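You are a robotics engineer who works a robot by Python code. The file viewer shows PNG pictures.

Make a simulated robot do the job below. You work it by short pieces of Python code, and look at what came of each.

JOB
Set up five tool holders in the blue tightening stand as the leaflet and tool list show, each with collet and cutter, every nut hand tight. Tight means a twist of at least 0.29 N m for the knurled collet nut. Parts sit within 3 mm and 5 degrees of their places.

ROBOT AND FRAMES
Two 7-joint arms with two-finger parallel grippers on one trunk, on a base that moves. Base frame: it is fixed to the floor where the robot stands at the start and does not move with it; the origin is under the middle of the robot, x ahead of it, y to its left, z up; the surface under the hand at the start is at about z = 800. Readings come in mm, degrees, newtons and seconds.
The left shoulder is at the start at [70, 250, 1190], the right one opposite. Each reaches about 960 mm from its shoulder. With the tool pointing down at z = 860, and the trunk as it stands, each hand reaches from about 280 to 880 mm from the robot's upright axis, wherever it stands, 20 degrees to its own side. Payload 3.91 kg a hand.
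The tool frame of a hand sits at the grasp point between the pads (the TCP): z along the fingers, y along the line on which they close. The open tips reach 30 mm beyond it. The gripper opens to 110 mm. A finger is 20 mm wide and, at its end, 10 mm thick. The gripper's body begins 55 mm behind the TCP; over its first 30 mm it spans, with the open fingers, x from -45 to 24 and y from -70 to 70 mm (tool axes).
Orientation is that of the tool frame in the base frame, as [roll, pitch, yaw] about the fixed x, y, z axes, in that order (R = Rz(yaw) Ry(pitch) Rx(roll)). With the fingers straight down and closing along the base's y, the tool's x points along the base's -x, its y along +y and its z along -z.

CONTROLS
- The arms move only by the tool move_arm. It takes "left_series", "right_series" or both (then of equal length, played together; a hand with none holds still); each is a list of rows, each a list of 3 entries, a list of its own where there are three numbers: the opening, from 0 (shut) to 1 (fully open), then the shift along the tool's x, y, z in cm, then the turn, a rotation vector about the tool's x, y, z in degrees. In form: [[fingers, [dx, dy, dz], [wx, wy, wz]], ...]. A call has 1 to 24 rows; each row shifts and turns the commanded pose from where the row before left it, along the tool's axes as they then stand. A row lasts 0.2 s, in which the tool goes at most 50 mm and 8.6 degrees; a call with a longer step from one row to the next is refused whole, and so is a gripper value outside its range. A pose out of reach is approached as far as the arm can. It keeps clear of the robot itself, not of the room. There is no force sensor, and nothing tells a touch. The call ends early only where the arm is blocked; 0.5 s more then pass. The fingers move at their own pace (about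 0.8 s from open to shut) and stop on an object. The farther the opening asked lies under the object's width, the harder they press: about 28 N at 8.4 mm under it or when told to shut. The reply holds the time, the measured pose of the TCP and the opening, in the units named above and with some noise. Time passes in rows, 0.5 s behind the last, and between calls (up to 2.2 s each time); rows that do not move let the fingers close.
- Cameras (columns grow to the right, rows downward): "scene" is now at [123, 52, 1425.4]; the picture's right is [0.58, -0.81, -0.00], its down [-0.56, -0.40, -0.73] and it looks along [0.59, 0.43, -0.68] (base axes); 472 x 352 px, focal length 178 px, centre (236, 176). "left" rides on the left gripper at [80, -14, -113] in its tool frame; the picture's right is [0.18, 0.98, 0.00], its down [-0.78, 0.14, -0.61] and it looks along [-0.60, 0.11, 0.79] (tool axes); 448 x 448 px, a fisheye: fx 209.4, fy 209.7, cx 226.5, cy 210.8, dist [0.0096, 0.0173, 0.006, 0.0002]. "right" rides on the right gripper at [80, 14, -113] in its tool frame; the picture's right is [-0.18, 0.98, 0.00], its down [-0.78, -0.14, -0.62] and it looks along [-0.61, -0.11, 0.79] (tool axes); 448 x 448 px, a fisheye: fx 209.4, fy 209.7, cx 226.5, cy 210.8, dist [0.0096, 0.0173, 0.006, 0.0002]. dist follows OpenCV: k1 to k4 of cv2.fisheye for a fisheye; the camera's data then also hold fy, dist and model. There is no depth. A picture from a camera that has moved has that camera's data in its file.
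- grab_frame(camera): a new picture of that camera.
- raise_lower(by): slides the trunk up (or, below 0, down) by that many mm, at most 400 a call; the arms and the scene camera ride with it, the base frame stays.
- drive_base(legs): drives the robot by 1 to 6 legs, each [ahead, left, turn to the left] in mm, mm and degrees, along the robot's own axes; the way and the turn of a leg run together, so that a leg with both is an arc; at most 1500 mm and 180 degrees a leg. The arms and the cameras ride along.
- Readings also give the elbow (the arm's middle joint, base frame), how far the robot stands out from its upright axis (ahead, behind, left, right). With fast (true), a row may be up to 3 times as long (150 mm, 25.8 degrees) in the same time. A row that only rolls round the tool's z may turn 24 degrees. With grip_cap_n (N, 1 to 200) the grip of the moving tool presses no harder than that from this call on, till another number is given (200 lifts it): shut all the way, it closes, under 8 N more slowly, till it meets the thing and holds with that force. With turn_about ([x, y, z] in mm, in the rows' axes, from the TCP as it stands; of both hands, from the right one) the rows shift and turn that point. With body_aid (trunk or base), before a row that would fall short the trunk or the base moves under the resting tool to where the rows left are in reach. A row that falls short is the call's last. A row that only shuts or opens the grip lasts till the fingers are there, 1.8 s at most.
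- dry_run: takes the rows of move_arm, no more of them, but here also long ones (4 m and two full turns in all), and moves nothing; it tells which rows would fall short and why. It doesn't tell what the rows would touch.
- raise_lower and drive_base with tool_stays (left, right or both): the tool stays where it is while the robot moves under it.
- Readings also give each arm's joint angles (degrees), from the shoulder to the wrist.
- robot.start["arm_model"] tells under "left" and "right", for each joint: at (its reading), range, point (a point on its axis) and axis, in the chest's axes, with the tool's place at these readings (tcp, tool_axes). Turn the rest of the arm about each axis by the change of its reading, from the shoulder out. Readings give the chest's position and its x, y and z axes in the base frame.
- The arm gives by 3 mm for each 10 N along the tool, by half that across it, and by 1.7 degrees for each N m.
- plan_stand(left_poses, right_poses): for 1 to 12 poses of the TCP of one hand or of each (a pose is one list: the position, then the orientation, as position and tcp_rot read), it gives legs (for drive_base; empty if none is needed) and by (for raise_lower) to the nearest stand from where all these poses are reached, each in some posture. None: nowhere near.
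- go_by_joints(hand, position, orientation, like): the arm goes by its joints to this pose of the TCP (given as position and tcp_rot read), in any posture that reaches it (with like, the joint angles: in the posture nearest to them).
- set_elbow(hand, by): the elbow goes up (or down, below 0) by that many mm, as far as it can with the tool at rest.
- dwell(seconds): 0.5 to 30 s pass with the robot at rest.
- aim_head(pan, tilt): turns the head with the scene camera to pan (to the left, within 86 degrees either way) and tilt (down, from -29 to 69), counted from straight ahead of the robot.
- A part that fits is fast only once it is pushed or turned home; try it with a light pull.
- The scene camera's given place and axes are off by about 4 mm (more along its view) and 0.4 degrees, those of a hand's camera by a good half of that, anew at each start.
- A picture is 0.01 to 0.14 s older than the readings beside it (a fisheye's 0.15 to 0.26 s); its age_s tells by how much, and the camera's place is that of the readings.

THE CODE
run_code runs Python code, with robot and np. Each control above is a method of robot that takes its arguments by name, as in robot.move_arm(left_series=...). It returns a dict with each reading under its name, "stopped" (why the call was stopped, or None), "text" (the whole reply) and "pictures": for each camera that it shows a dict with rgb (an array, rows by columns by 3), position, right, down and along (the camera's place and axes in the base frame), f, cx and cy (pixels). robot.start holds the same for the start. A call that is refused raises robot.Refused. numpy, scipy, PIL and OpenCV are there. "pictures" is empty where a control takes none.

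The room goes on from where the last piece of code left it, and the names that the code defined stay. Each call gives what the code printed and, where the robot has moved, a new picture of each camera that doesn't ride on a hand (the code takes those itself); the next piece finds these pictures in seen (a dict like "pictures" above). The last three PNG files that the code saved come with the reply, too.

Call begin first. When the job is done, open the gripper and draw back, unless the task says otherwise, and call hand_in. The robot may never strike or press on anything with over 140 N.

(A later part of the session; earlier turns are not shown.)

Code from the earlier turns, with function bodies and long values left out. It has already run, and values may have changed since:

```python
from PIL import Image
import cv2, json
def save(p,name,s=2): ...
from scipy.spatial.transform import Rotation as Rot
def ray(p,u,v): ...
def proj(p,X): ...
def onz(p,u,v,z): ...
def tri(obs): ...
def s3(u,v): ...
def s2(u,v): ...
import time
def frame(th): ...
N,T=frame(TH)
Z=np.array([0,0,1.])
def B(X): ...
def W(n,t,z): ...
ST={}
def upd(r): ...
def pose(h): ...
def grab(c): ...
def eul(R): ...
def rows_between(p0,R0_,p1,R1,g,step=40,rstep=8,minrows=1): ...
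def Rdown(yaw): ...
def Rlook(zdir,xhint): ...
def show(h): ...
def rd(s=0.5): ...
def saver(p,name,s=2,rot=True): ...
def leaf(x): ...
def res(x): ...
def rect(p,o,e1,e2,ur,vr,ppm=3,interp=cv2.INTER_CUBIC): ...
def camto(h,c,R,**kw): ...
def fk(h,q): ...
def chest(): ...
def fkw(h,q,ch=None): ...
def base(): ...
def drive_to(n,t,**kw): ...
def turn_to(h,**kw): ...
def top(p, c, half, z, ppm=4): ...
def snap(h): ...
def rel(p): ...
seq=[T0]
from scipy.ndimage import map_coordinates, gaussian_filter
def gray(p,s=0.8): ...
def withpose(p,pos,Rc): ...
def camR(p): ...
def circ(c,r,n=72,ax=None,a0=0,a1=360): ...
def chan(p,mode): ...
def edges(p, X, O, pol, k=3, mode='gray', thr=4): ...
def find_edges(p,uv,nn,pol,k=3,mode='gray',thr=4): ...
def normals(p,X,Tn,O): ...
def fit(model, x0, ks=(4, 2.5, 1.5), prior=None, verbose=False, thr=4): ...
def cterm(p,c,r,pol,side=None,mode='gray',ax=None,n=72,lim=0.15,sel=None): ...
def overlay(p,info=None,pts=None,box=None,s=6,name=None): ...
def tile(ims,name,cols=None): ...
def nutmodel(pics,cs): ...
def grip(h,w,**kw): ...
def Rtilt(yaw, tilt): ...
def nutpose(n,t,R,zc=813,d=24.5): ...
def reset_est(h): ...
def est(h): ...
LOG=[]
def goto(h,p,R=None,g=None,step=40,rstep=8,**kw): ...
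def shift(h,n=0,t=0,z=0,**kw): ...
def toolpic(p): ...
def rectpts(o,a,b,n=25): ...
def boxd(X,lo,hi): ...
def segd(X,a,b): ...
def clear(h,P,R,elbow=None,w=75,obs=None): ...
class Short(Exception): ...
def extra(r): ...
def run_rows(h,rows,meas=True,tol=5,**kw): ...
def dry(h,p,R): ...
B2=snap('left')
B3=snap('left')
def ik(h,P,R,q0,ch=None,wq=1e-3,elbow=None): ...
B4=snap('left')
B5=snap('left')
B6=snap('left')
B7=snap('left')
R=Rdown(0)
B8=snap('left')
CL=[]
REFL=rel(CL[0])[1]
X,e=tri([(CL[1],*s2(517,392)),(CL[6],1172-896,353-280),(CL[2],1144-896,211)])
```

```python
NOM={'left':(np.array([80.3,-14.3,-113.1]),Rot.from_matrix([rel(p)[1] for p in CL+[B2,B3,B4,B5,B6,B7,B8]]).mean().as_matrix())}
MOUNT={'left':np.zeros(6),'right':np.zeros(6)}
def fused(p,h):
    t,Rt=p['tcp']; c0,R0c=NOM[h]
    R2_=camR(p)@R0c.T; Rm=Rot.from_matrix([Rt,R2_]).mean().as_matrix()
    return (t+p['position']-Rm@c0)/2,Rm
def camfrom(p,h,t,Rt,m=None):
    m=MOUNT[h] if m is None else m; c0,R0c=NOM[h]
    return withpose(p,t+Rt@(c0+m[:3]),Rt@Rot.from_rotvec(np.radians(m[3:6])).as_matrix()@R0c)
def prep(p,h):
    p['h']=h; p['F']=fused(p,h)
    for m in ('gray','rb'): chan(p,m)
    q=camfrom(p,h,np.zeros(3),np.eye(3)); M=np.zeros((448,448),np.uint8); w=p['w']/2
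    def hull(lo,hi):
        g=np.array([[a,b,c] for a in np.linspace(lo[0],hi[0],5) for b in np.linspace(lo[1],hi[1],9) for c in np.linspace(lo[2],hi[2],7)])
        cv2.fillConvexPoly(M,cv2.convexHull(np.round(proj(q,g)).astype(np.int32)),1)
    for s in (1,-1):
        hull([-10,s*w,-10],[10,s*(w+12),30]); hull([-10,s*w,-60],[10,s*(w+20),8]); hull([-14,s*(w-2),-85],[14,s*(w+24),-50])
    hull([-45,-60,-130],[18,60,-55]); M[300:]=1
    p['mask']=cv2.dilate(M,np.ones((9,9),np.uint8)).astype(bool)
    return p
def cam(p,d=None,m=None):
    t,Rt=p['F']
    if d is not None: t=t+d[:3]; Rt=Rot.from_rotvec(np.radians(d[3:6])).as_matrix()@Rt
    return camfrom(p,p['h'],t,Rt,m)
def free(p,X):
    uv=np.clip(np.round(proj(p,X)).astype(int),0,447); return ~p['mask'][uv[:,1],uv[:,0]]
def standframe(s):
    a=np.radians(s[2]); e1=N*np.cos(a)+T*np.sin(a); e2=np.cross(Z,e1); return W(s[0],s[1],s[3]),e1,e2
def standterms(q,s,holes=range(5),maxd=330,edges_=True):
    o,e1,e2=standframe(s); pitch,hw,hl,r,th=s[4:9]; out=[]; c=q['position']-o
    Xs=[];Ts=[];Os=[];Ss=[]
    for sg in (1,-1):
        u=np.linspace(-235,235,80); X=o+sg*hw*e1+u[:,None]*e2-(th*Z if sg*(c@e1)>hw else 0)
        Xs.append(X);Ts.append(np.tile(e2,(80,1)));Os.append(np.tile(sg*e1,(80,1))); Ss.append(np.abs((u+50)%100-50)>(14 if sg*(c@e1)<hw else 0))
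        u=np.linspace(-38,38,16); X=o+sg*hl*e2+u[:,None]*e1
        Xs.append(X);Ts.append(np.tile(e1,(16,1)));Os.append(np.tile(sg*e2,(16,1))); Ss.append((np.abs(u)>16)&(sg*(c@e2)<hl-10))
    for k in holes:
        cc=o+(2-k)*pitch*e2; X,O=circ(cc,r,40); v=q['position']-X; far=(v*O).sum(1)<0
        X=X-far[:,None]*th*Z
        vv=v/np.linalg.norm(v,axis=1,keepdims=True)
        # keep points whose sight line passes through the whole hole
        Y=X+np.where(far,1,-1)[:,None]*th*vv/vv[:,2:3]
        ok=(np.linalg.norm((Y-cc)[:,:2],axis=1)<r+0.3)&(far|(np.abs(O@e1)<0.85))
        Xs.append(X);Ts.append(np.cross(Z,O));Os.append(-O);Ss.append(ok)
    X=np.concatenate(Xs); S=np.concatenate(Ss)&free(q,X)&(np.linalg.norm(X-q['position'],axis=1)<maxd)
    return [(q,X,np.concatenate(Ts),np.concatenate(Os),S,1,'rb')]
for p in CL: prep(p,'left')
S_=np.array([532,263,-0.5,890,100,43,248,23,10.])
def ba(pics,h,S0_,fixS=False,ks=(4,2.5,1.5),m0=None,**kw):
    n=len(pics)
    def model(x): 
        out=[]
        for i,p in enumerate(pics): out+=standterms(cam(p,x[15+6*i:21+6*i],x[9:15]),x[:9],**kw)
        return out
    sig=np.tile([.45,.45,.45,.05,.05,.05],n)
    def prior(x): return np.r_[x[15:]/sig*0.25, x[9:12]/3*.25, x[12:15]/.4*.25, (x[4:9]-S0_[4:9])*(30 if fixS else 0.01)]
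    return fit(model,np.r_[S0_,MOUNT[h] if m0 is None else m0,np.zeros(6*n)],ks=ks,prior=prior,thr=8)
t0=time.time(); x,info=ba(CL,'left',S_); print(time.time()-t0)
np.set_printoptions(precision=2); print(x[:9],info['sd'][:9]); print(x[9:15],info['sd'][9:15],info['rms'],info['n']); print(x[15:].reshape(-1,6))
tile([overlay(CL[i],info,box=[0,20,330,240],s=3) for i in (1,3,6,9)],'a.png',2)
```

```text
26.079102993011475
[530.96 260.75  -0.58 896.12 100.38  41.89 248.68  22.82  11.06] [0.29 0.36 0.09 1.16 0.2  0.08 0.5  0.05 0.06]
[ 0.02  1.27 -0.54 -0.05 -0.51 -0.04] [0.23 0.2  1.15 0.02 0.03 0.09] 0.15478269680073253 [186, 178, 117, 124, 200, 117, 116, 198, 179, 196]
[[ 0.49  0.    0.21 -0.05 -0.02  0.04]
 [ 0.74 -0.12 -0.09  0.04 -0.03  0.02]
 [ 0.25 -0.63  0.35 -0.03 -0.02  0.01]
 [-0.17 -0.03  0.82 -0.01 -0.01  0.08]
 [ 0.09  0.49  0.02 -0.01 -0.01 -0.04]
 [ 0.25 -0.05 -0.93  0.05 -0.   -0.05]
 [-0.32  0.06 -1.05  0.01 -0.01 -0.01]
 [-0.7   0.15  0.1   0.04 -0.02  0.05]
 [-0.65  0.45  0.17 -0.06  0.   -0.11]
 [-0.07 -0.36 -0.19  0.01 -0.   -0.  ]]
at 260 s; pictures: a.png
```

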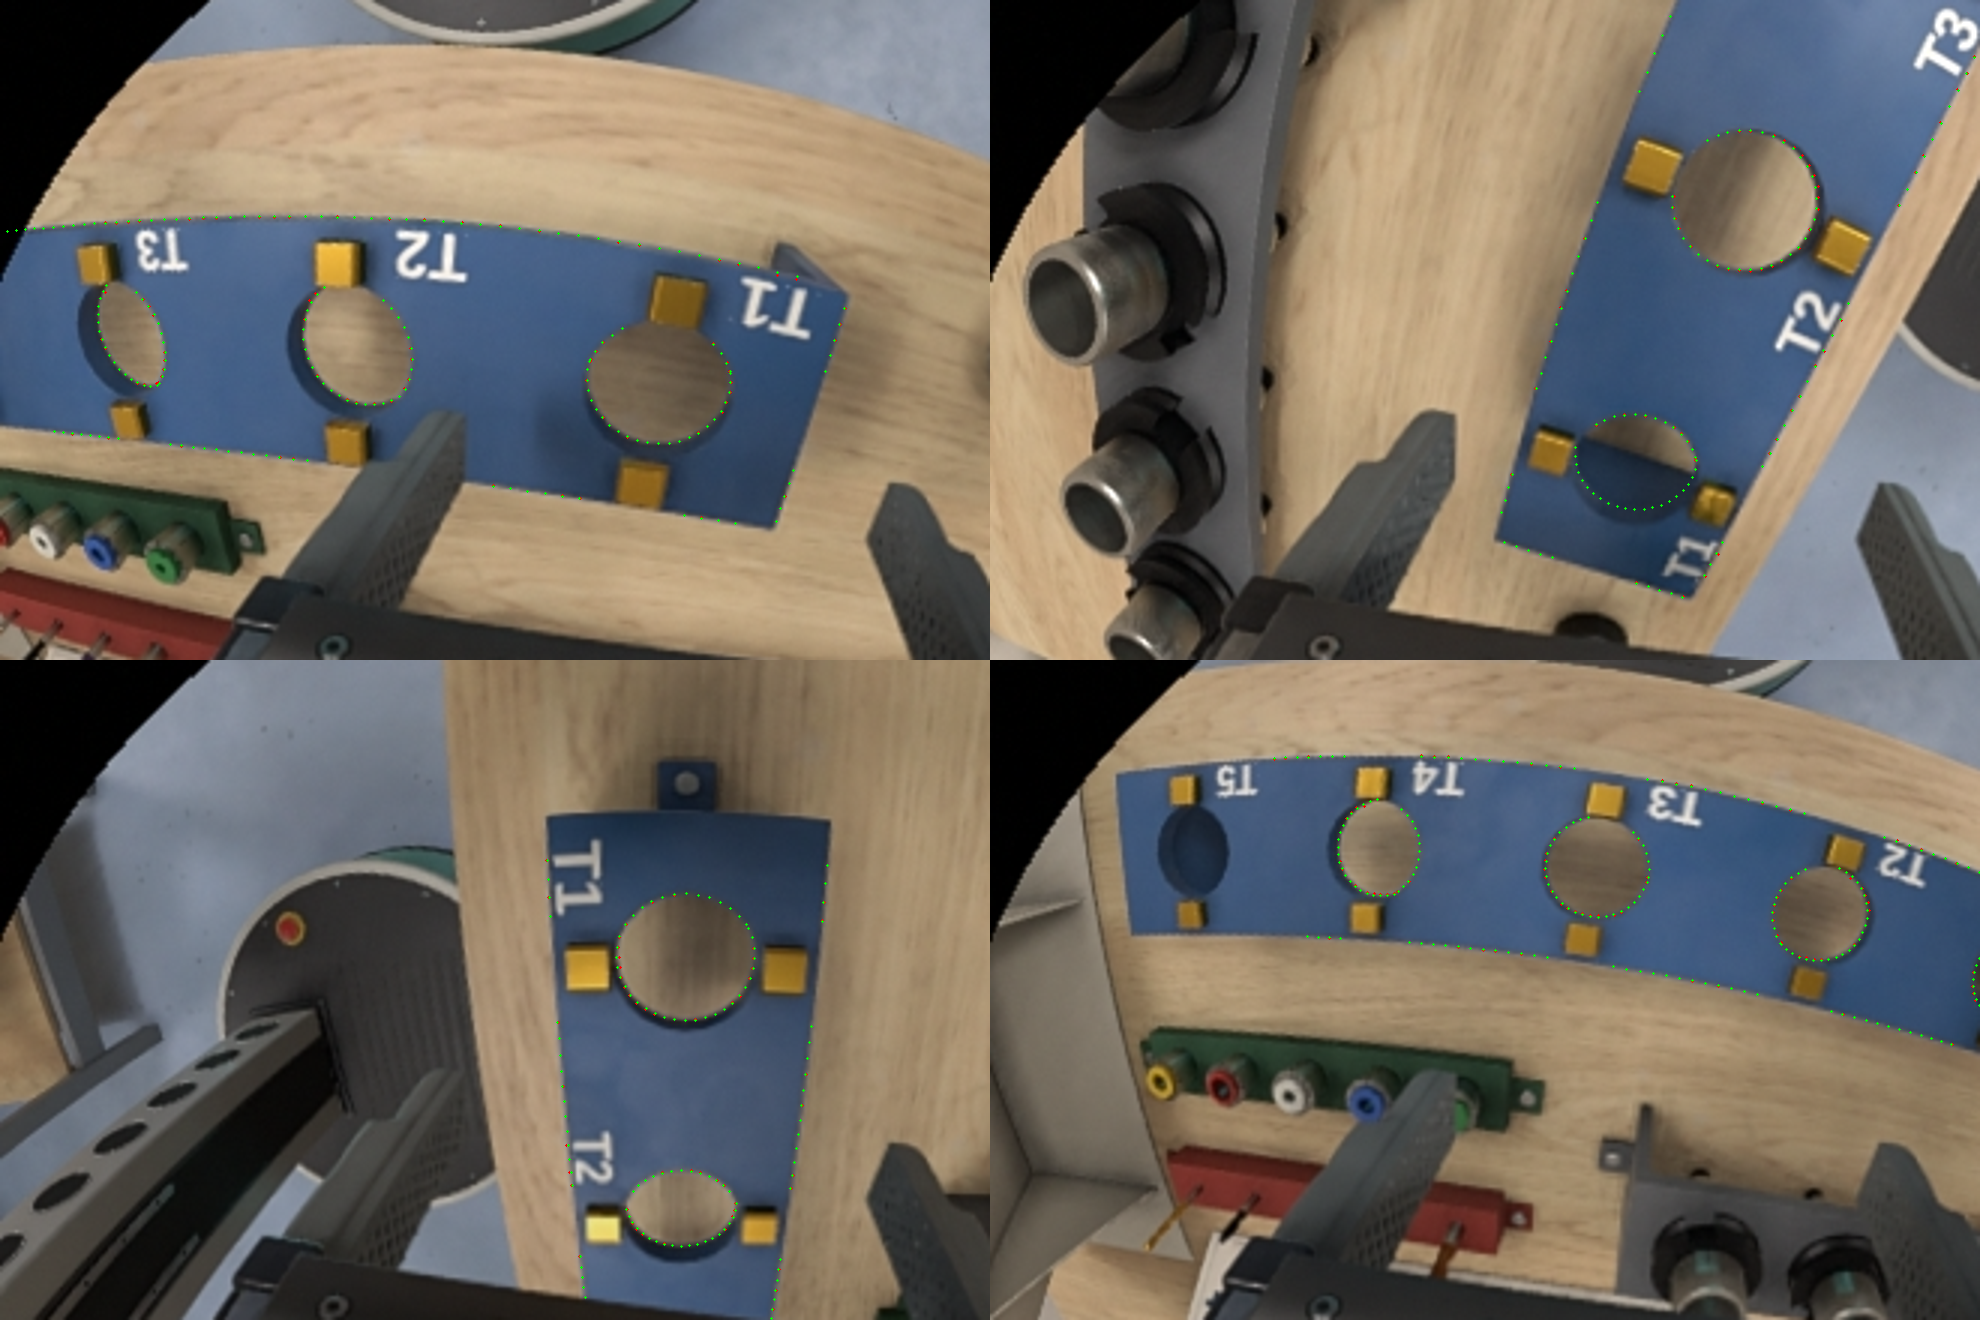

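```python
MOUNT['left']=x[9:15].copy(); S_=x[:9].copy()
def snap(h):
    rd(); p=grab(h); p['tcp']=pose(h); p['w']=ST[h+'_grip_width']; p['est']=est(h); p['q']=ST[h+'_joint angles']
    return prep(p,h) if h in NOM else p
HL=[]
for (n,t,z,yaw) in [(740,390,1040,0),(760,470,1030,0),(760,630,1030,0),(680,630,1020,0)]:
    goto('left',W(n,t,z),Rdown(yaw)); HL.append(snap('left')); show('left')
goto('left',W(560,640,1100),Rdown(0))
grip('right',110)
CR=[]
goto('right',W(540,120,1100),Rdown(0))
for (n,t,z,yaw,tl) in [(560,130,990,0,0),(540,160,970,0,0),(560,160,990,50,0),(530,180,990,95,0),(560,200,980,0,0),(550,160,990,-50,0),(530,140,990,-95,0),(560,180,1000,0,18),(560,180,1000,0,-18),(580,260,1060,0,0)]:
    goto('right',W(n,t,z),Rtilt(yaw,tl)); CR.append(snap('right')); show('right')
NOM['right']=(np.array([80.3,14.3,-113.1]),Rot.from_matrix([rel(p)[1] for p in CR+seq]).mean().as_matrix())
print(np.mean([rel(p)[0] for p in CR+seq],0))
for p in CR: prep(p,'right')
x,info=ba(CR,'right',S_)
print(x[:9],info['sd'][:9]); print(x[9:15],info['sd'][9:15],info['rms'],info['n']); print(x[15:].reshape(-1,6))
tile([overlay(p,box=[0,0,448,280],s=2) for p in HL],'a.png',2)
```

```text
left B [ 739.3   392.03 1040.7 ] rot [-180.    -0.1 -162.4] w 109.9 q [78.6, 33.6, -75.6, 84.2, 79.6, -96.7, 48.6] elbowB [ 476.64  652.05 1192.3 ]
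left B [ 760.29  470.24 1029.9 ] rot [-180.    -0.1 -162.4] w 109.9 q [77.5, 38.7, -74.5, 79.4, 78.9, -95.5, 38.6] elbowB [ 456.83  685.66 1190.3 ]
left B [ 759.5   631.33 1030.3 ] rot [-179.8    0.  -162.4] w 109.9 q [79.7, 50.6, -76.4, 73.1, 82.1, -93.3, 21.3] elbowB [ 400.92  748.8  1204.6 ]
left B [ 680.08  629.85 1018.9 ] rot [ 180.     0.  -162.4] w 109.9 q [75.5, 61.2, -75.7, 91.3, 82.9, -91.5, 28.9] elbowB [ 345.48  791.44 1203.2 ]
right B [558.06 129.8  992.1 ] rot [-179.8   -0.1 -162.6] w 109.9 q [88.4, 29.9, -99.4, 113.5, -95.5, 81.3, -95.5] elbowB [ 497.33 -232.41 1241.5 ]
right B [539.77 159.26 969.6 ] rot [-179.8   -0.1 -162.6] w 109.9 q [86.2, 25.5, -100.5, 113.3, -98.2, 80.4, -90.8] elbowB [ 514.09 -204.87 1226.4 ]
right B [561.68 159.9  990.1 ] rot [-179.9    0.1 -112.5] w 109.9 q [89.0, 25.6, -100.1, 111.0, -95.1, 80.3, -143.8] elbowB [ 510.63 -204.52 1243.9 ]
['right hand out of reach, approached as far as the arm can: row 5 (row 5: joint 7 at its end (1 is at the shoulder); short by 4.0 mm and 5.0 degrees)']
right B [538.67 172.71 989.5 ] rot [-179.6    0.2  -79.5] w 109.9 q [97.5, 21.7, -109.6, 113.5, -90.8, 71.7, -171.9] elbowB [ 517.17 -180.78 1296.  ]
Traceback (most recent call last):
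  File "code45", line 14, in <module>
    goto('right',W(n,t,z),Rtilt(yaw,tl)); CR.append(snap('right')); show('right')
    ~~~~^^^^^^^^^^^^^^^^^^^^^^^^^^^^^^^^
  File "code24", line 32, in goto
    return run_rows(h,rows,**kw)
  File "code27", line 17, in run_rows
    reset_est(h); show(h); raise Short(f"{r['stopped']} off by {B(dp)} {np.degrees(dr)}")
                           ^^^^^^^^^^^^^^^^^^^^^^^^^^^^^^^^^^^^^^^^^^^^^^^^^^^^^^^^^^^^^^
Short: None off by [ 8.67 -7.29 -0.5 ] [ 0.42 -0.16 12.  ]
at 279 s; pictures: scene
```

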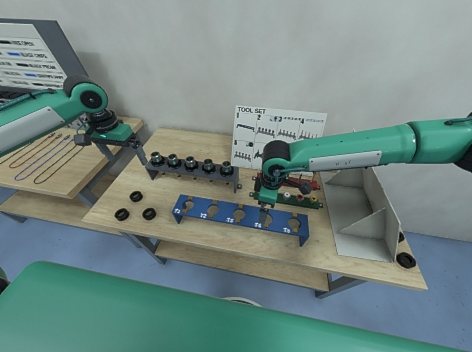

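```python
CR.append(snap('right'))
for (n,t,z,yaw,tl) in [(560,200,980,0,0),(550,160,990,-50,0),(530,140,990,-95,0),(500,140,990,-150,0),(560,180,1000,0,18),(560,180,1000,0,-18),(580,260,1060,0,0)]:
    if yaw==0 and len(CR)==8: goto('right',W(530,160,1000),Rdown(-70))
    goto('right',W(n,t,z),Rtilt(yaw,tl)); CR.append(snap('right')); show('right')
NOM['right']=(np.array([80.3,14.3,-113.1]),Rot.from_matrix([rel(p)[1] for p in CR+seq]).mean().as_matrix())
print(np.mean([rel(p)[0] for p in CR+seq],0))
for p in CR: prep(p,'right')
x,info=ba(CR,'right',S_)
print(x[:9],info['sd'][:9]); print(x[9:15],info['sd'][9:15],info['rms'],info['n']); print(x[15:].reshape(-1,6))
tile([overlay(p,box=[0,0,448,280],s=2) for p in HL],'a.png',2)
```

```text
right B [559.96 201.02 979.6 ] rot [ 179.9   -0.6 -162.7] w 109.9 q [95.9, 17.5, -108.9, 106.7, -89.1, 71.9, -91.4] elbowB [ 527.87 -150.18 1285.6 ]
right B [551.05 162.1  990.1 ] rot [-179.6   -0.2  147.2] w 109.9 q [98.6, 23.1, -110.5, 112.3, -88.8, 71.2, -41.9] elbowB [ 516.58 -188.99 1298.8 ]
right B [529.1  141.03 990.1 ] rot [-179.8    0.   102.7] w 109.9 q [98.3, 26.3, -111.2, 117.2, -91.3, 71.1, 4.9] elbowB [ 503.51 -209.82 1299.  ]
right B [500.15 139.67 991.7 ] rot [-179.9    0.1   47.5] w 109.9 q [98.7, 26.6, -111.3, 122.2, -92.7, 71.1, 64.8] elbowB [ 504.11 -213.57 1304.3 ]
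right B [ 559.46  179.47 1000.9 ] rot [-179.8   17.9 -162.6] w 109.9 q [104.1, 18.0, -116.0, 118.4, -107.1, 68.5, -75.0] elbowB [ 516.65 -156.5  1340.5 ]
right B [ 559.47  179.16 1000.2 ] rot [ 179.8  -17.9 -162.1] w 109.9 q [96.0, 19.4, -108.7, 99.1, -69.0, 76.7, -106.5] elbowB [ 525.53 -165.59 1293.3 ]
right B [ 579.6   257.64 1058.  ] rot [-179.9    0.1 -162.4] w 109.9 q [104.4, 9.7, -107.1, 99.0, -78.1, 73.6, -94.4] elbowB [ 528.92  -97.98 1350.7 ]
[  80.11   14.55 -113.24]
[531.4  260.84  -0.64 896.83  99.29  41.31 245.11  22.57  10.96] [0.17 0.24 0.08 0.69 0.23 0.09 0.56 0.05 0.06]
[ 1.14 -1.08  2.63 -0.33 -0.15 -0.1 ] [0.2  0.17 0.69 0.02 0.03 0.08] 0.15299296899692644 [227, 209, 142, 163, 247, 141, 144, 214, 222, 196, 201]
[[-0.37 -0.28 -0.96  0.16  0.01 -0.01]
 [-0.21  0.54  0.39  0.13 -0.04  0.03]
 [ 0.11  0.07 -0.12  0.01 -0.01  0.03]
 [ 1.1  -0.43  0.27 -0.   -0.02  0.07]
 [ 0.22 -0.3   0.22 -0.05 -0.01 -0.12]
 [ 0.13  0.02 -0.23  0.04 -0.    0.02]
 [ 0.02 -0.01 -0.05  0.04  0.01 -0.06]
 [-0.35 -0.13 -0.04  0.44  0.01 -0.19]
 [ 0.1   0.31  0.56 -0.01 -0.04  0.03]
 [-0.03  0.25 -0.29 -0.01 -0.   -0.01]
 [-0.23  0.02 -0.   -0.01 -0.    0.04]]
at 299 s; pictures: scene, a.png
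```

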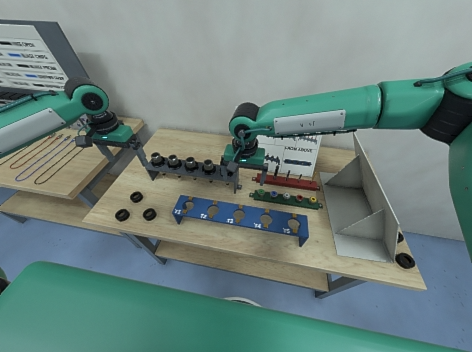

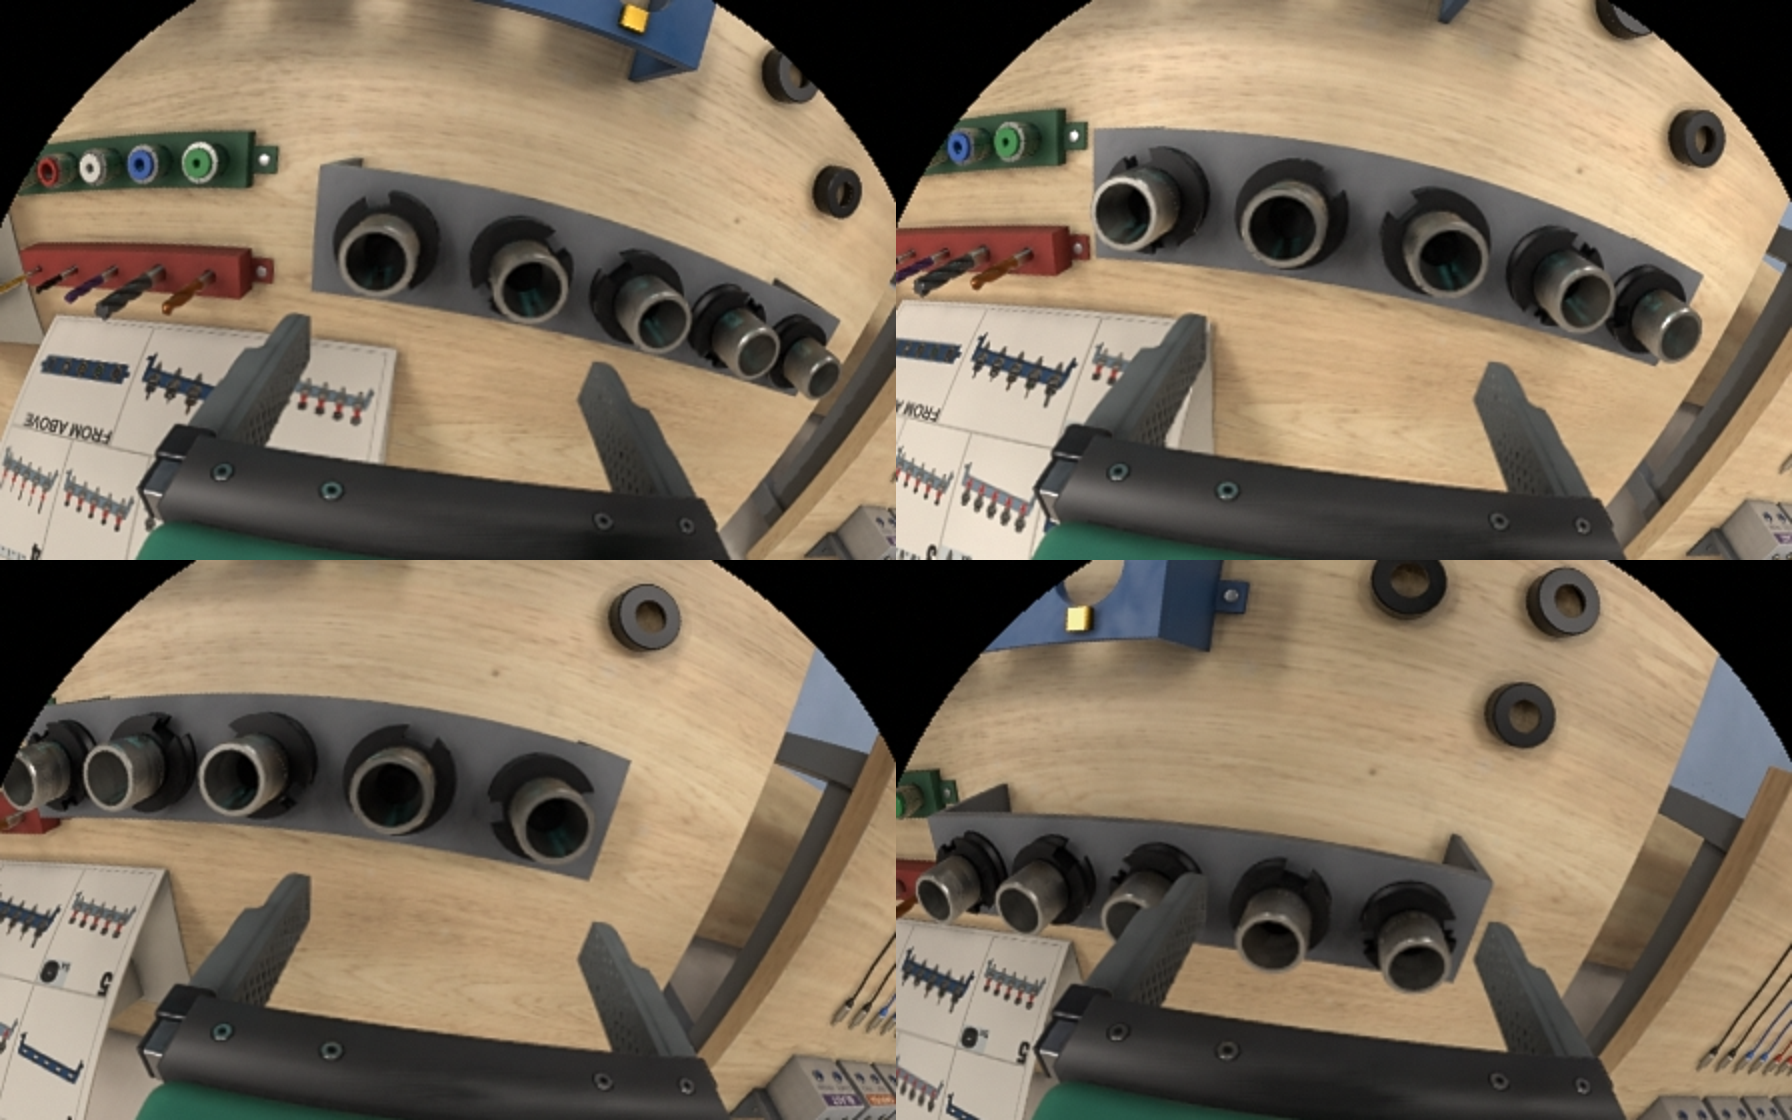

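```python
MOUNT['right']=x[9:15].copy()
S0f=np.r_[S_[:4],100,41.67,247.4,22.73,11.0]
SS={}
for h,pics in (('left',CL),('right',CR)):
    x,info=ba(pics,h,S0f,fixS=True,ks=(2,1.5)); MOUNT[h]=x[9:15].copy(); SS[h]=x[:9].copy()
    print(h,x[:4],x[9:15],info['sd'][9:15],info['rms'])
S_=(SS['left']+SS['right'])/2
HC=[cam(p) for p in HL]
tile([top(HC[0],(720,395),(50,90),915,5),top(HC[1],(720,475),(50,90),915,5),top(HC[2],(720,635),(50,90),915,5),top(HC[3],(720,635),(50,90),915,5)],'a.png',2)
for a,b in [((532,289),(1134-896,208)),((656,320),(1279-896,224))]:
    X,e=tri([(HC[0],*s2(*a)),(HC[1],*s2(*b))]); print(B(X),e)
X,e=tri([(HC[0],*s2(313,290)),(HC[1],*s2(1094-896,257))]); print('rack corner',B(X),e)
X,e=tri([(HC[2],*s2(631,761-560)),(HC[3],*s2(1492-896,882-560))]); print('rack corner',B(X),e)
```

```text
left [531.11 261.44  -0.54 896.69] [-0.37  1.45 -0.08 -0.01 -0.49 -0.07] [0.19 0.2  1.22 0.02 0.03 0.09] 0.16268944054158468
right [531.36 261.56  -0.64 895.85] [ 1.52 -0.78  1.77 -0.3  -0.11 -0.1 ] [0.17 0.17 0.67 0.02 0.03 0.08] 0.1612356577820012
[ 698.7   407.82 1042.5 ] [3.6, 3.6]
[ 697.77  445.75 1047.8 ] [4.3, 4.3]
rack corner [765.04 305.43 901.56] [0.4, 0.4]
rack corner [689.07 726.3  895.28] [0.8, 0.8]
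at 299 s; pictures: a.png
```

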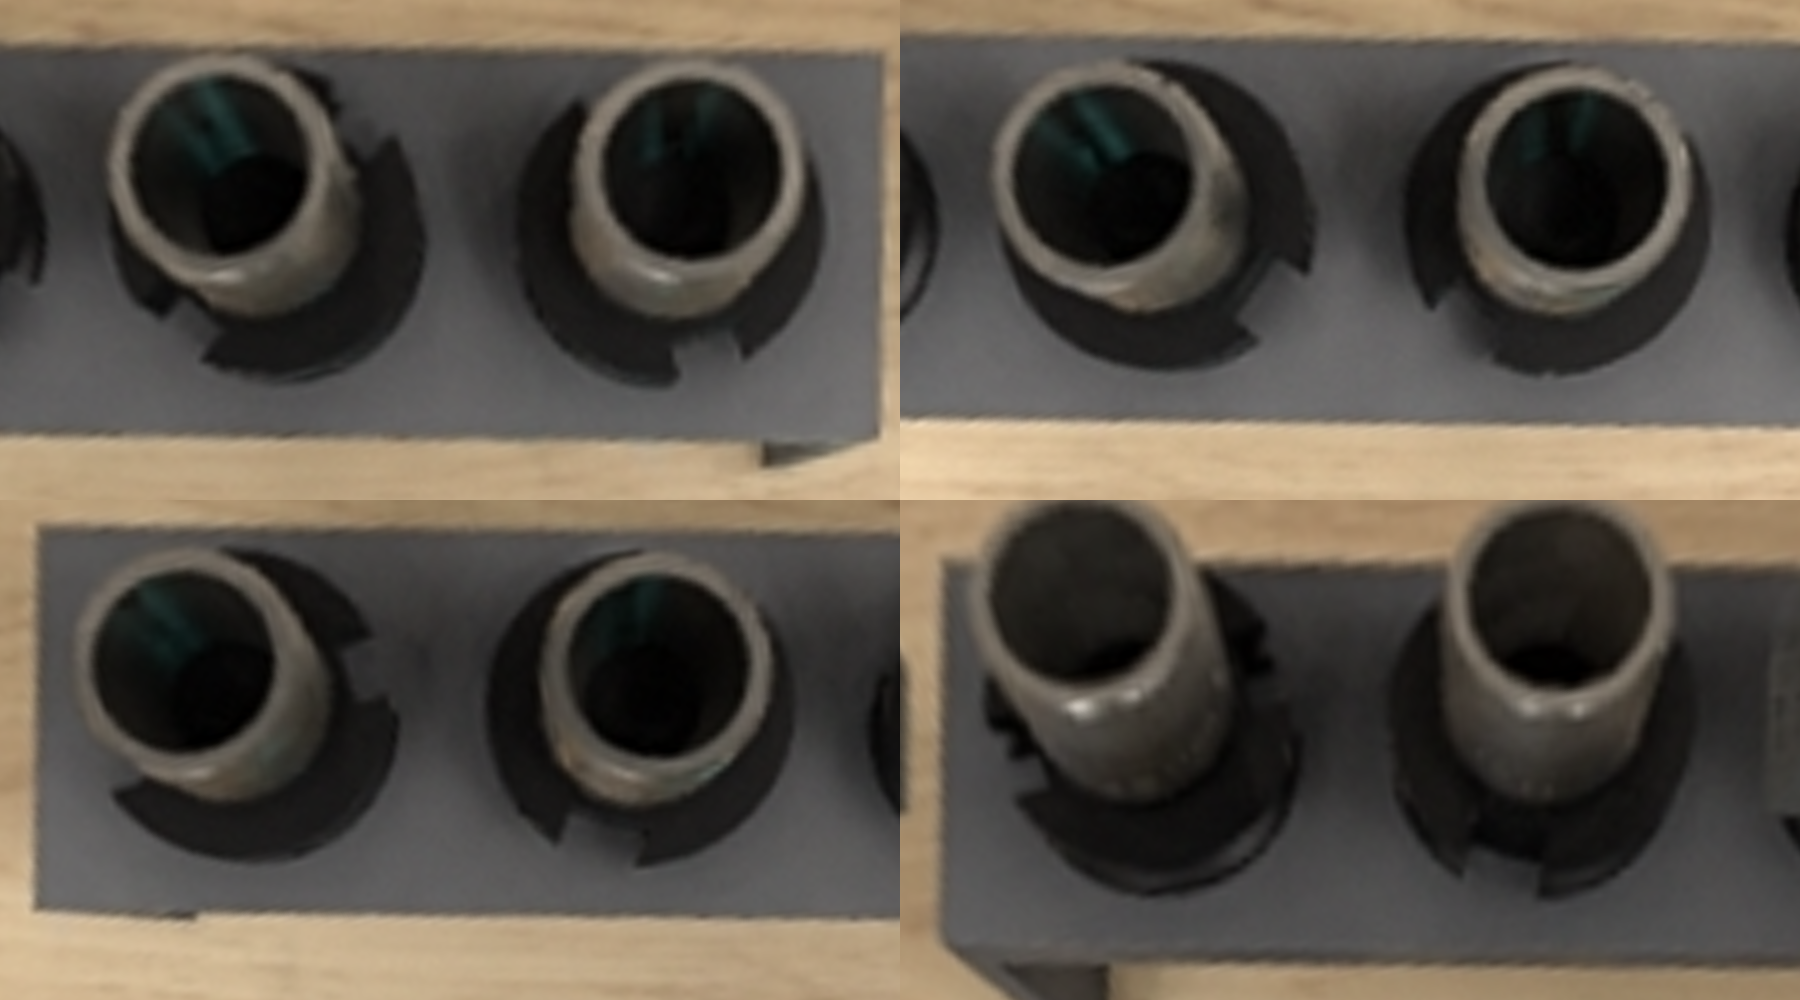

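```python
def fr(q): return lambda X,O: free(q,X)
H0=np.array([[726,356],[727,436],[728,516],[728.5,596],[729.5,676.]])
def rimterms(q,c,ri,ro,ax=None,zo=0):
    return [cterm(q,c,ri,1,None,ax=ax,sel=fr(q),n=48),cterm(q,c-zo*Z,ro,-1,'far',ax=ax,sel=fr(q),n=48)]
vis=[(0,0),(0,1),(0,2),(1,1),(1,2),(1,3),(1,0),(2,3),(2,4),(2,2),(3,3),(3,4),(3,1)]
def model(x):
    out=[]
    for i,k in vis: out+=rimterms(HC[i],W(*x[2+2*k:4+2*k],x[0]),x[1],20)[:1]
    return out
x,info=fit(model,np.r_[950,16,H0.ravel()],ks=(5,3,2,1.5)); print(x,info['rms'],info['n'],info['sd'][:2])
ZN=x[0]; HP=x[2:].reshape(5,2).copy()
tile([overlay(q,info,box=[140,50,440,220],s=3) for q in HC[:2]]+[overlay(q,info,box=[20,50,320,220],s=3) for q in HC[2:]],'a.png',2)
```

```text
[946.39  15.81 726.05 351.26 726.9  433.14 727.73 515.   728.75 596.78
 729.64 678.74] 0.29555186375310927 [48, 48, 48, 48, 48, 48, 48, 48, 48, 48, 48, 48, 48] [0.07 0.02]
at 299 s; pictures: a.png
```

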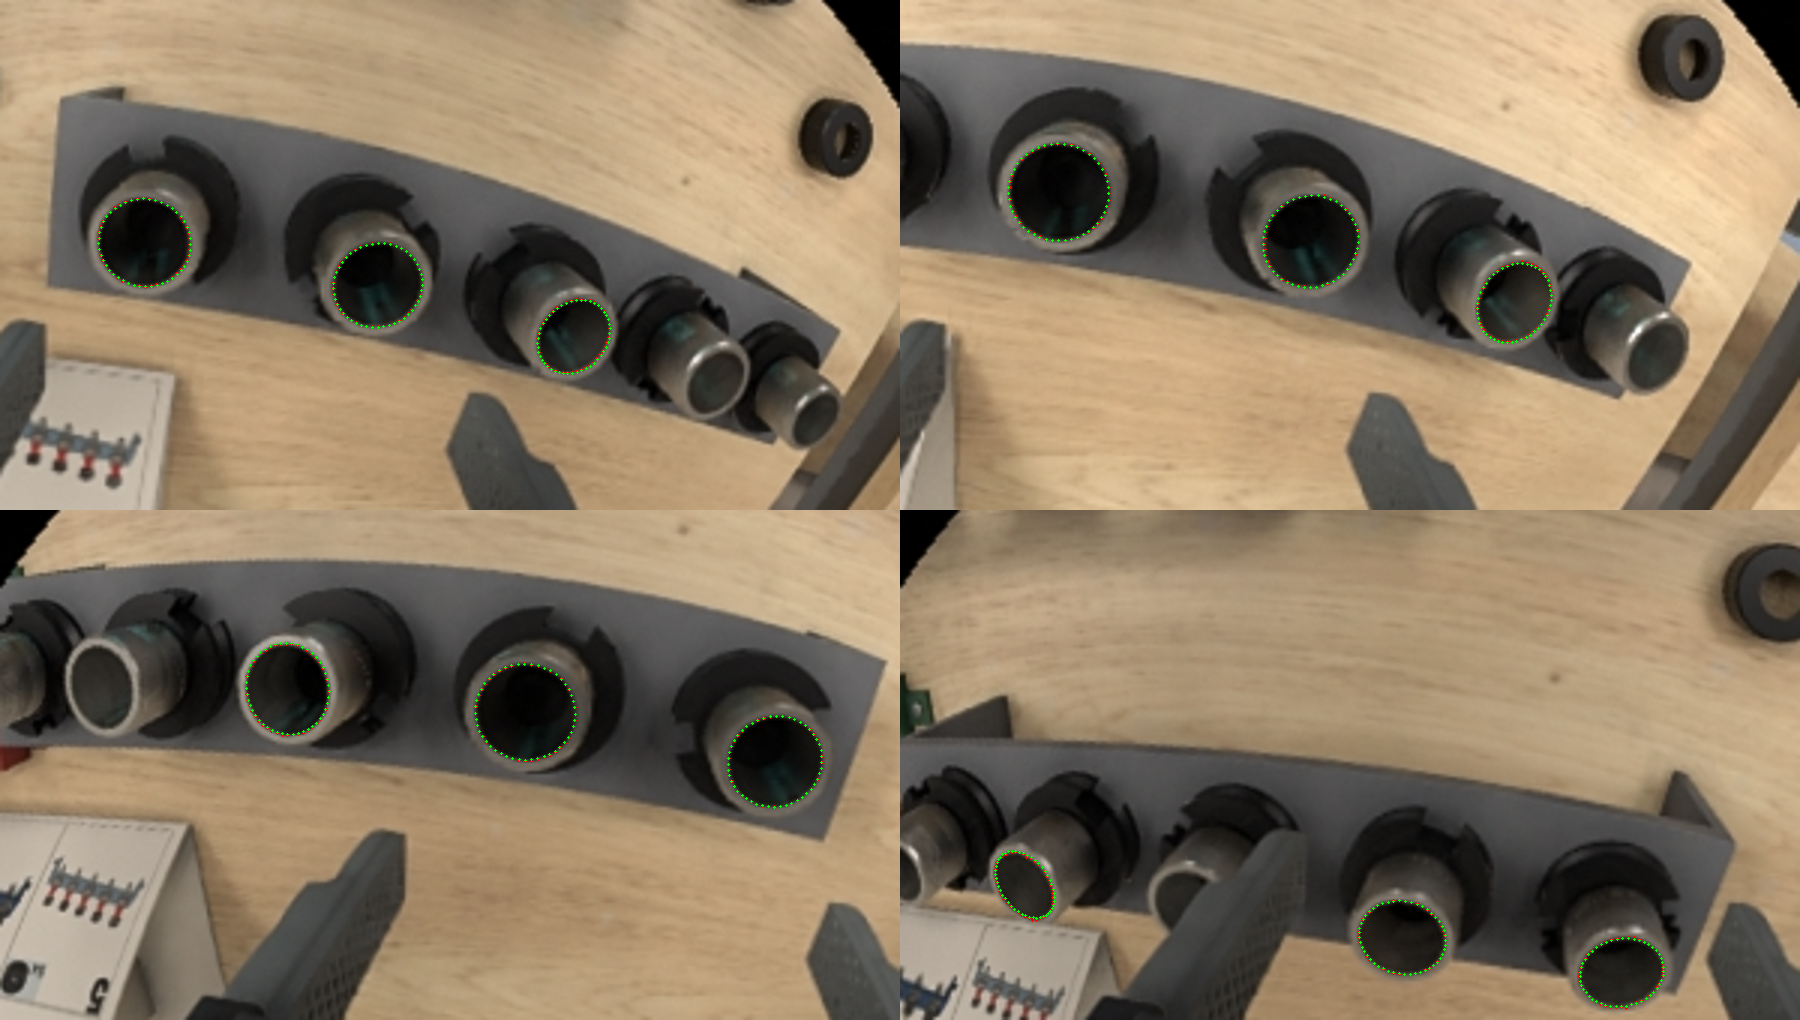

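```python
goto('right',W(520,-30,1200),Rdown(0)); goto('right',W(420,-200,1200),Rdown(0)); show('right')
HT=[]
goto('left',W(760,660,1060),Rdown(0))
for k in range(4,-1,-1):
    camto('left',W(HP[k][0]-8,HP[k][1],1135),Rdown(0)); HT.append(snap('left'))
HT=HT[::-1]; show('left')
def slotangle(q,c,zm=904.5,rr=(26.5,28,29.5)):
    a=np.arange(0,360,0.25); G=chan(q,'gray'); prof=0
    for r in rr:
        X=W(c[0],c[1],zm)+r*(np.cos(np.radians(a))[:,None]*N+np.sin(np.radians(a))[:,None]*T); uv=proj(q,X)
        prof=prof+map_coordinates(G,[uv[:,1],uv[:,0]],order=1)/len(rr)
    prof=gaussian_filter(prof,3,mode='wrap')
    box=np.convolve(np.r_[prof[-60:],prof,prof[:60]],np.ones(121)/121,'valid'); j=(box+np.roll(box,720)).argmax()%720
    out=[]
    for jj in (j,j+720):
        idx=np.arange(jj-110,jj+111); s=prof[idx%1440]; d=np.gradient(s)
        l=idx[:110][d[:110].argmax()]*.25; r=idx[110:][d[110:].argmin()]*.25
        out.append(((l+r)/2-(180 if jj!=j else 0),r-l))
    return out
PH=[];ims=[]
for k in range(5):
    q=cam(HT[k]); x,info=fit(lambda x:rimterms(q,W(x[0],x[1],ZN),x[2],20)[:1],[*HP[k],15.8],ks=(2,1.5))
    o=slotangle(q,x[:2]); print(k,x,HP[k],np.array(o).ravel()); PH.append((np.mean([a for a,_ in o])+90)%180-90)
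    ims.append(top(q,x[:2],(40,40),904.5,5))
print(PH); tile(ims,'a.png',3)
```

```text
right B [ 420.77 -201.56 1199.5 ] rot [ 179.9    0.1 -162.1] w 109.9 q [126.3, 88.8, -100.7, 133.8, -71.3, 107.3, -132.1] elbowB [ 166.9 -454.  1271.4]
left B [ 796.18  364.24 1022.8 ] rot [ 179.8   -0.1 -162.4] w 109.9 q [79.7, 24.7, -77.2, 68.7, 77.9, -94.2, 42.3] elbowB [ 503.97  599.08 1193.1 ]
0 [726.35 350.69  15.85] [726.05 351.26] [24.   26.   19.62 33.75]
1 [727.4  433.27  15.82] [726.9  433.14] [139.75  34.   144.    27.5 ]
2 [728.11 514.72  15.8 ] [727.73 515.  ] [53.62 33.25 54.5  33.  ]
3 [728.73 596.65  15.82] [728.75 596.78] [164.12  33.25 168.12  26.25]
4 [730.58 678.86  15.78] [729.64 678.74] [109.   34.  110.   33.5]
[np.float64(21.8125), np.float64(-38.125), np.float64(54.0625), np.float64(-13.875), np.float64(-70.5)]
at 314 s; pictures: scene, a.png
```

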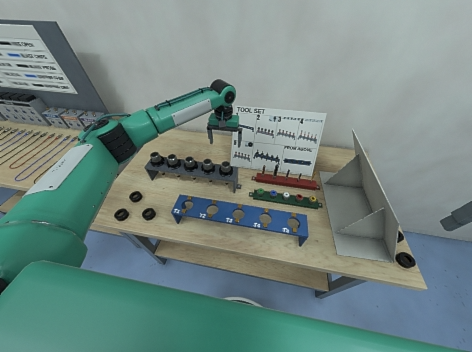

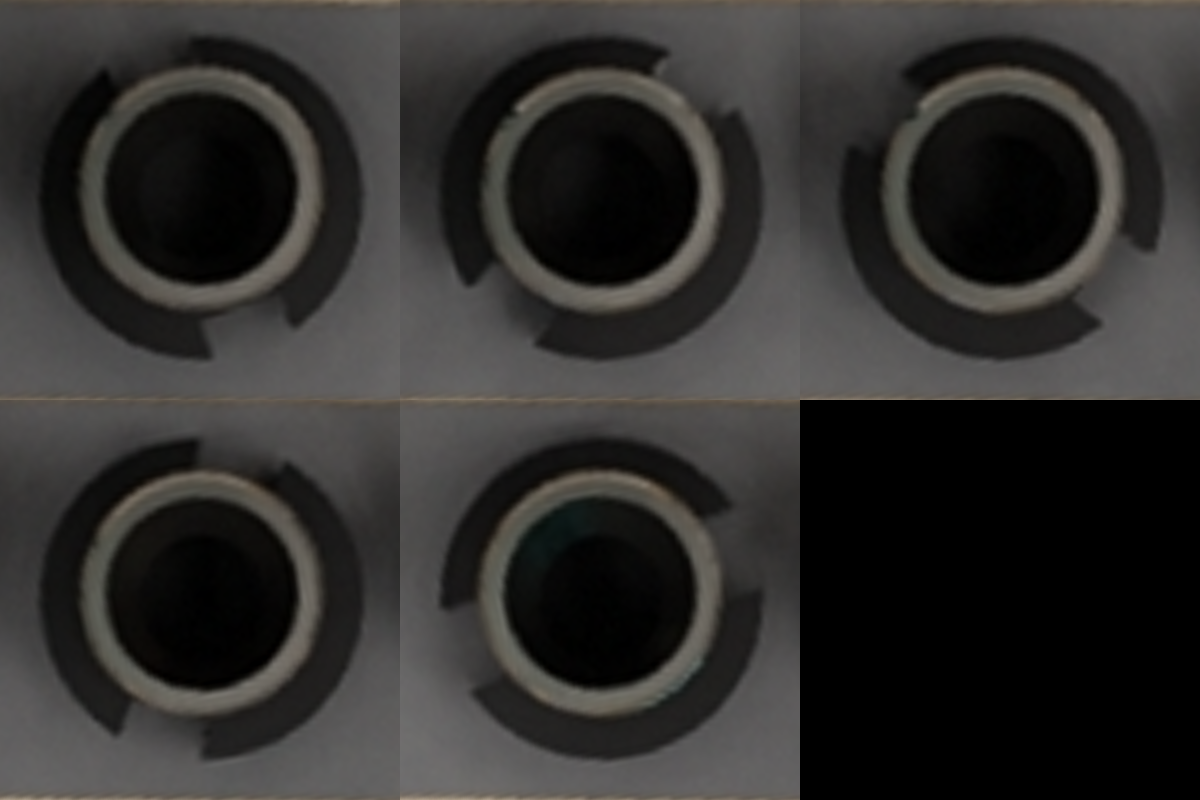

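```python
PH=[19.6,-40.25,54.06,-15.9,-70.5]
HP=np.array([[726.2,351.0],[727.1,433.1],[728.0,514.9],[728.9,596.8],[730.0,678.8]])
def hole(k):
    o,e1,e2=standframe(S_); return B(o+(2-k)*100*e2)[:2]
print([hole(k) for k in range(5)],S_)
print(dry('left',W(*hole(4),1100),Rdown(0)),dry('left',W(*hole(4),948),Rdown(0)))
grip('left',62)
k=0; R=Rdown(PH[k])
goto('left',W(*HP[k],1010),R); goto('left',W(*HP[k],948),R,step=12); show('left')
G0=snap('left'); print(grip('left',0)); G1=snap('left')
shift('left',z=25,step=8); G2=snap('left'); show('left')
tile([overlay(p,box=[110,80,340,270],s=3) for p in [G0,G1,G2]],'a.png')
```

```text
[array([533.3 , 461.49]), array([532.27, 361.5 ]), array([531.24, 261.5 ]), array([530.21, 161.51]), array([529.18,  61.51])] [531.24 261.5   -0.59 896.27 100.01  41.67 247.4   22.73  11.  ]
every row is in reach every row is in reach
left B [726.2  349.82 948.4 ] rot [-179.9    0.  -143.1] w 62.0 q [71.8, 29.7, -79.3, 83.3, 74.0, -89.3, 71.3] elbowB [ 479.83  628.61 1146.9 ]
39.4
left B [728.19 350.45 971.7 ] rot [ 180.     0.  -143.2] w 39.3 q [73.4, 30.0, -78.1, 84.3, 75.2, -91.8, 71.6] elbowB [ 480.71  631.05 1158.5 ]
at 320 s; pictures: scene
```

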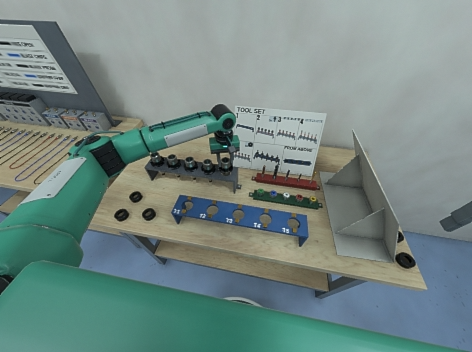

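View /workdir/runs/start0/a.png

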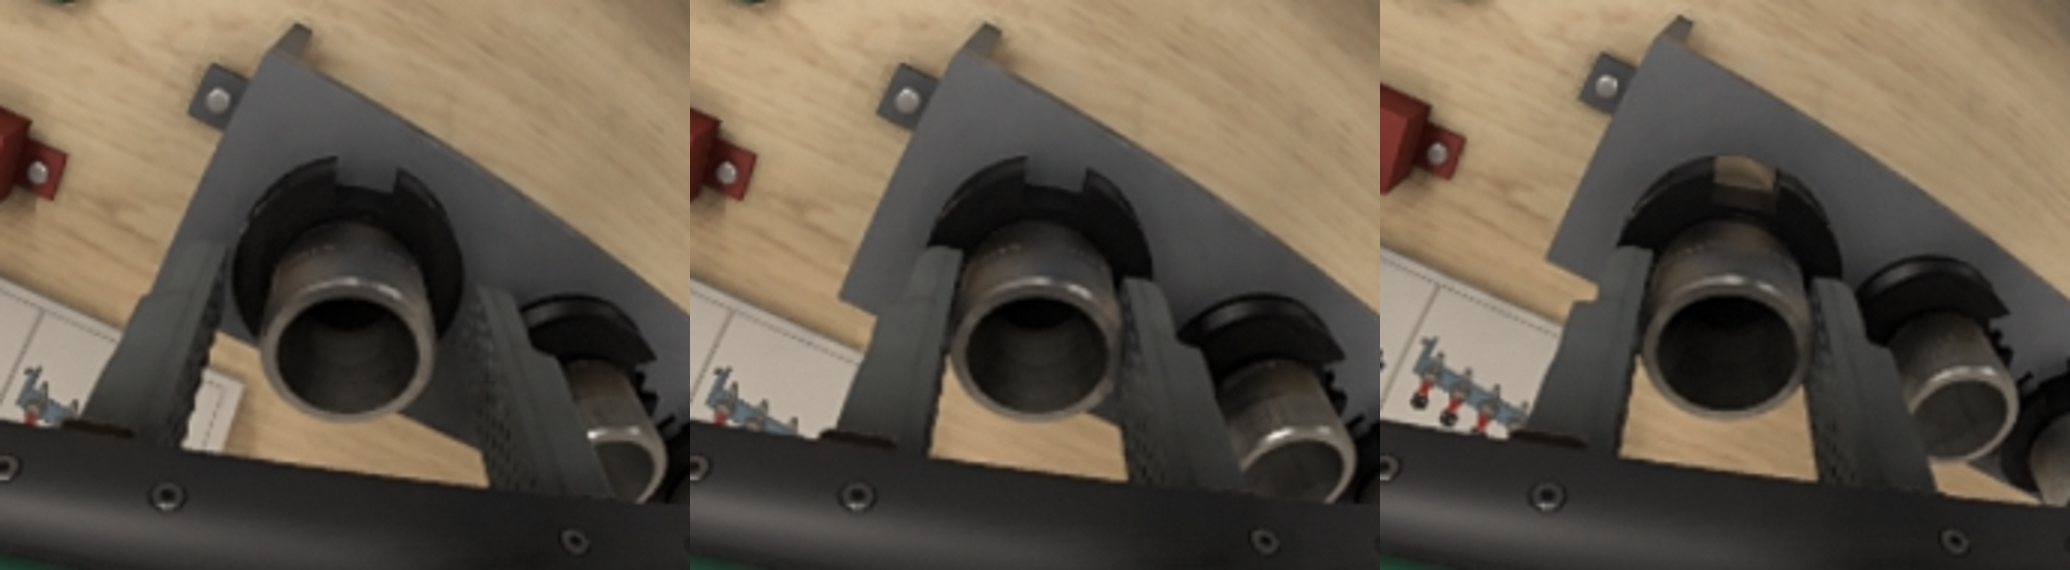

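```python
def tcam(p): return camfrom(p,p['h'],np.zeros(3),np.eye(3))
def toolcirc(q,c,r,pol,side=None,n=48,mode='gray',sel=None):
    a=np.radians(np.arange(n)*360/n); O=np.stack([np.cos(a),np.sin(a),0*a],1); X=np.asarray(c)+r*O; Tn=np.cross([0,0,1.],O)
    f=((q['position']-X)*O).sum(1); s=np.ones(n,bool) if side is None else (f<0 if side=='far' else f>0)
    if sel is not None: s&=sel(X,O)
    return (q,X,Tn,O,s,pol,mode)
def inhand_rim(p):
    q=tcam(p); x,info=fit(lambda x:[toolcirc(q,x[:3],15.82,1)],[0,0,1.5],ks=(4,2,1.5)); return x,info['rms']
print(inhand_rim(G1),inhand_rim(G2))
goto('left',W(*HP[k],1110),R,step=20)
goto('left',W(*hole(4),1110),Rdown(-0.6),step=30); G3=snap('left'); print(inhand_rim(G3)); show('left')
goto('left',W(*hole(4),1045),Rdown(-0.6),step=15); G4=snap('left'); S4=grab('scene')
tile([overlay(G4,box=[110,50,340,270],s=3),overlay(S4,box=[240,140,350,260],s=6)],'a.png')
```

```text
(array([0.5 , 0.59, 0.52]), 0.1435732554535918) (array([0.43, 0.57, 1.39]), 0.11053781408974916)
(array([0.98, 0.49, 2.22]), 0.16297778449052108)
left B [ 527.25   60.35 1109.8 ] rot [-179.9    0.2 -163.2] w 39.3 q [86.7, -0.5, -79.6, 96.2, 87.4, -100.5, 95.0] elbowB [ 540.59  428.89 1232.7 ]
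at 328 s; pictures: scene, a.png
```

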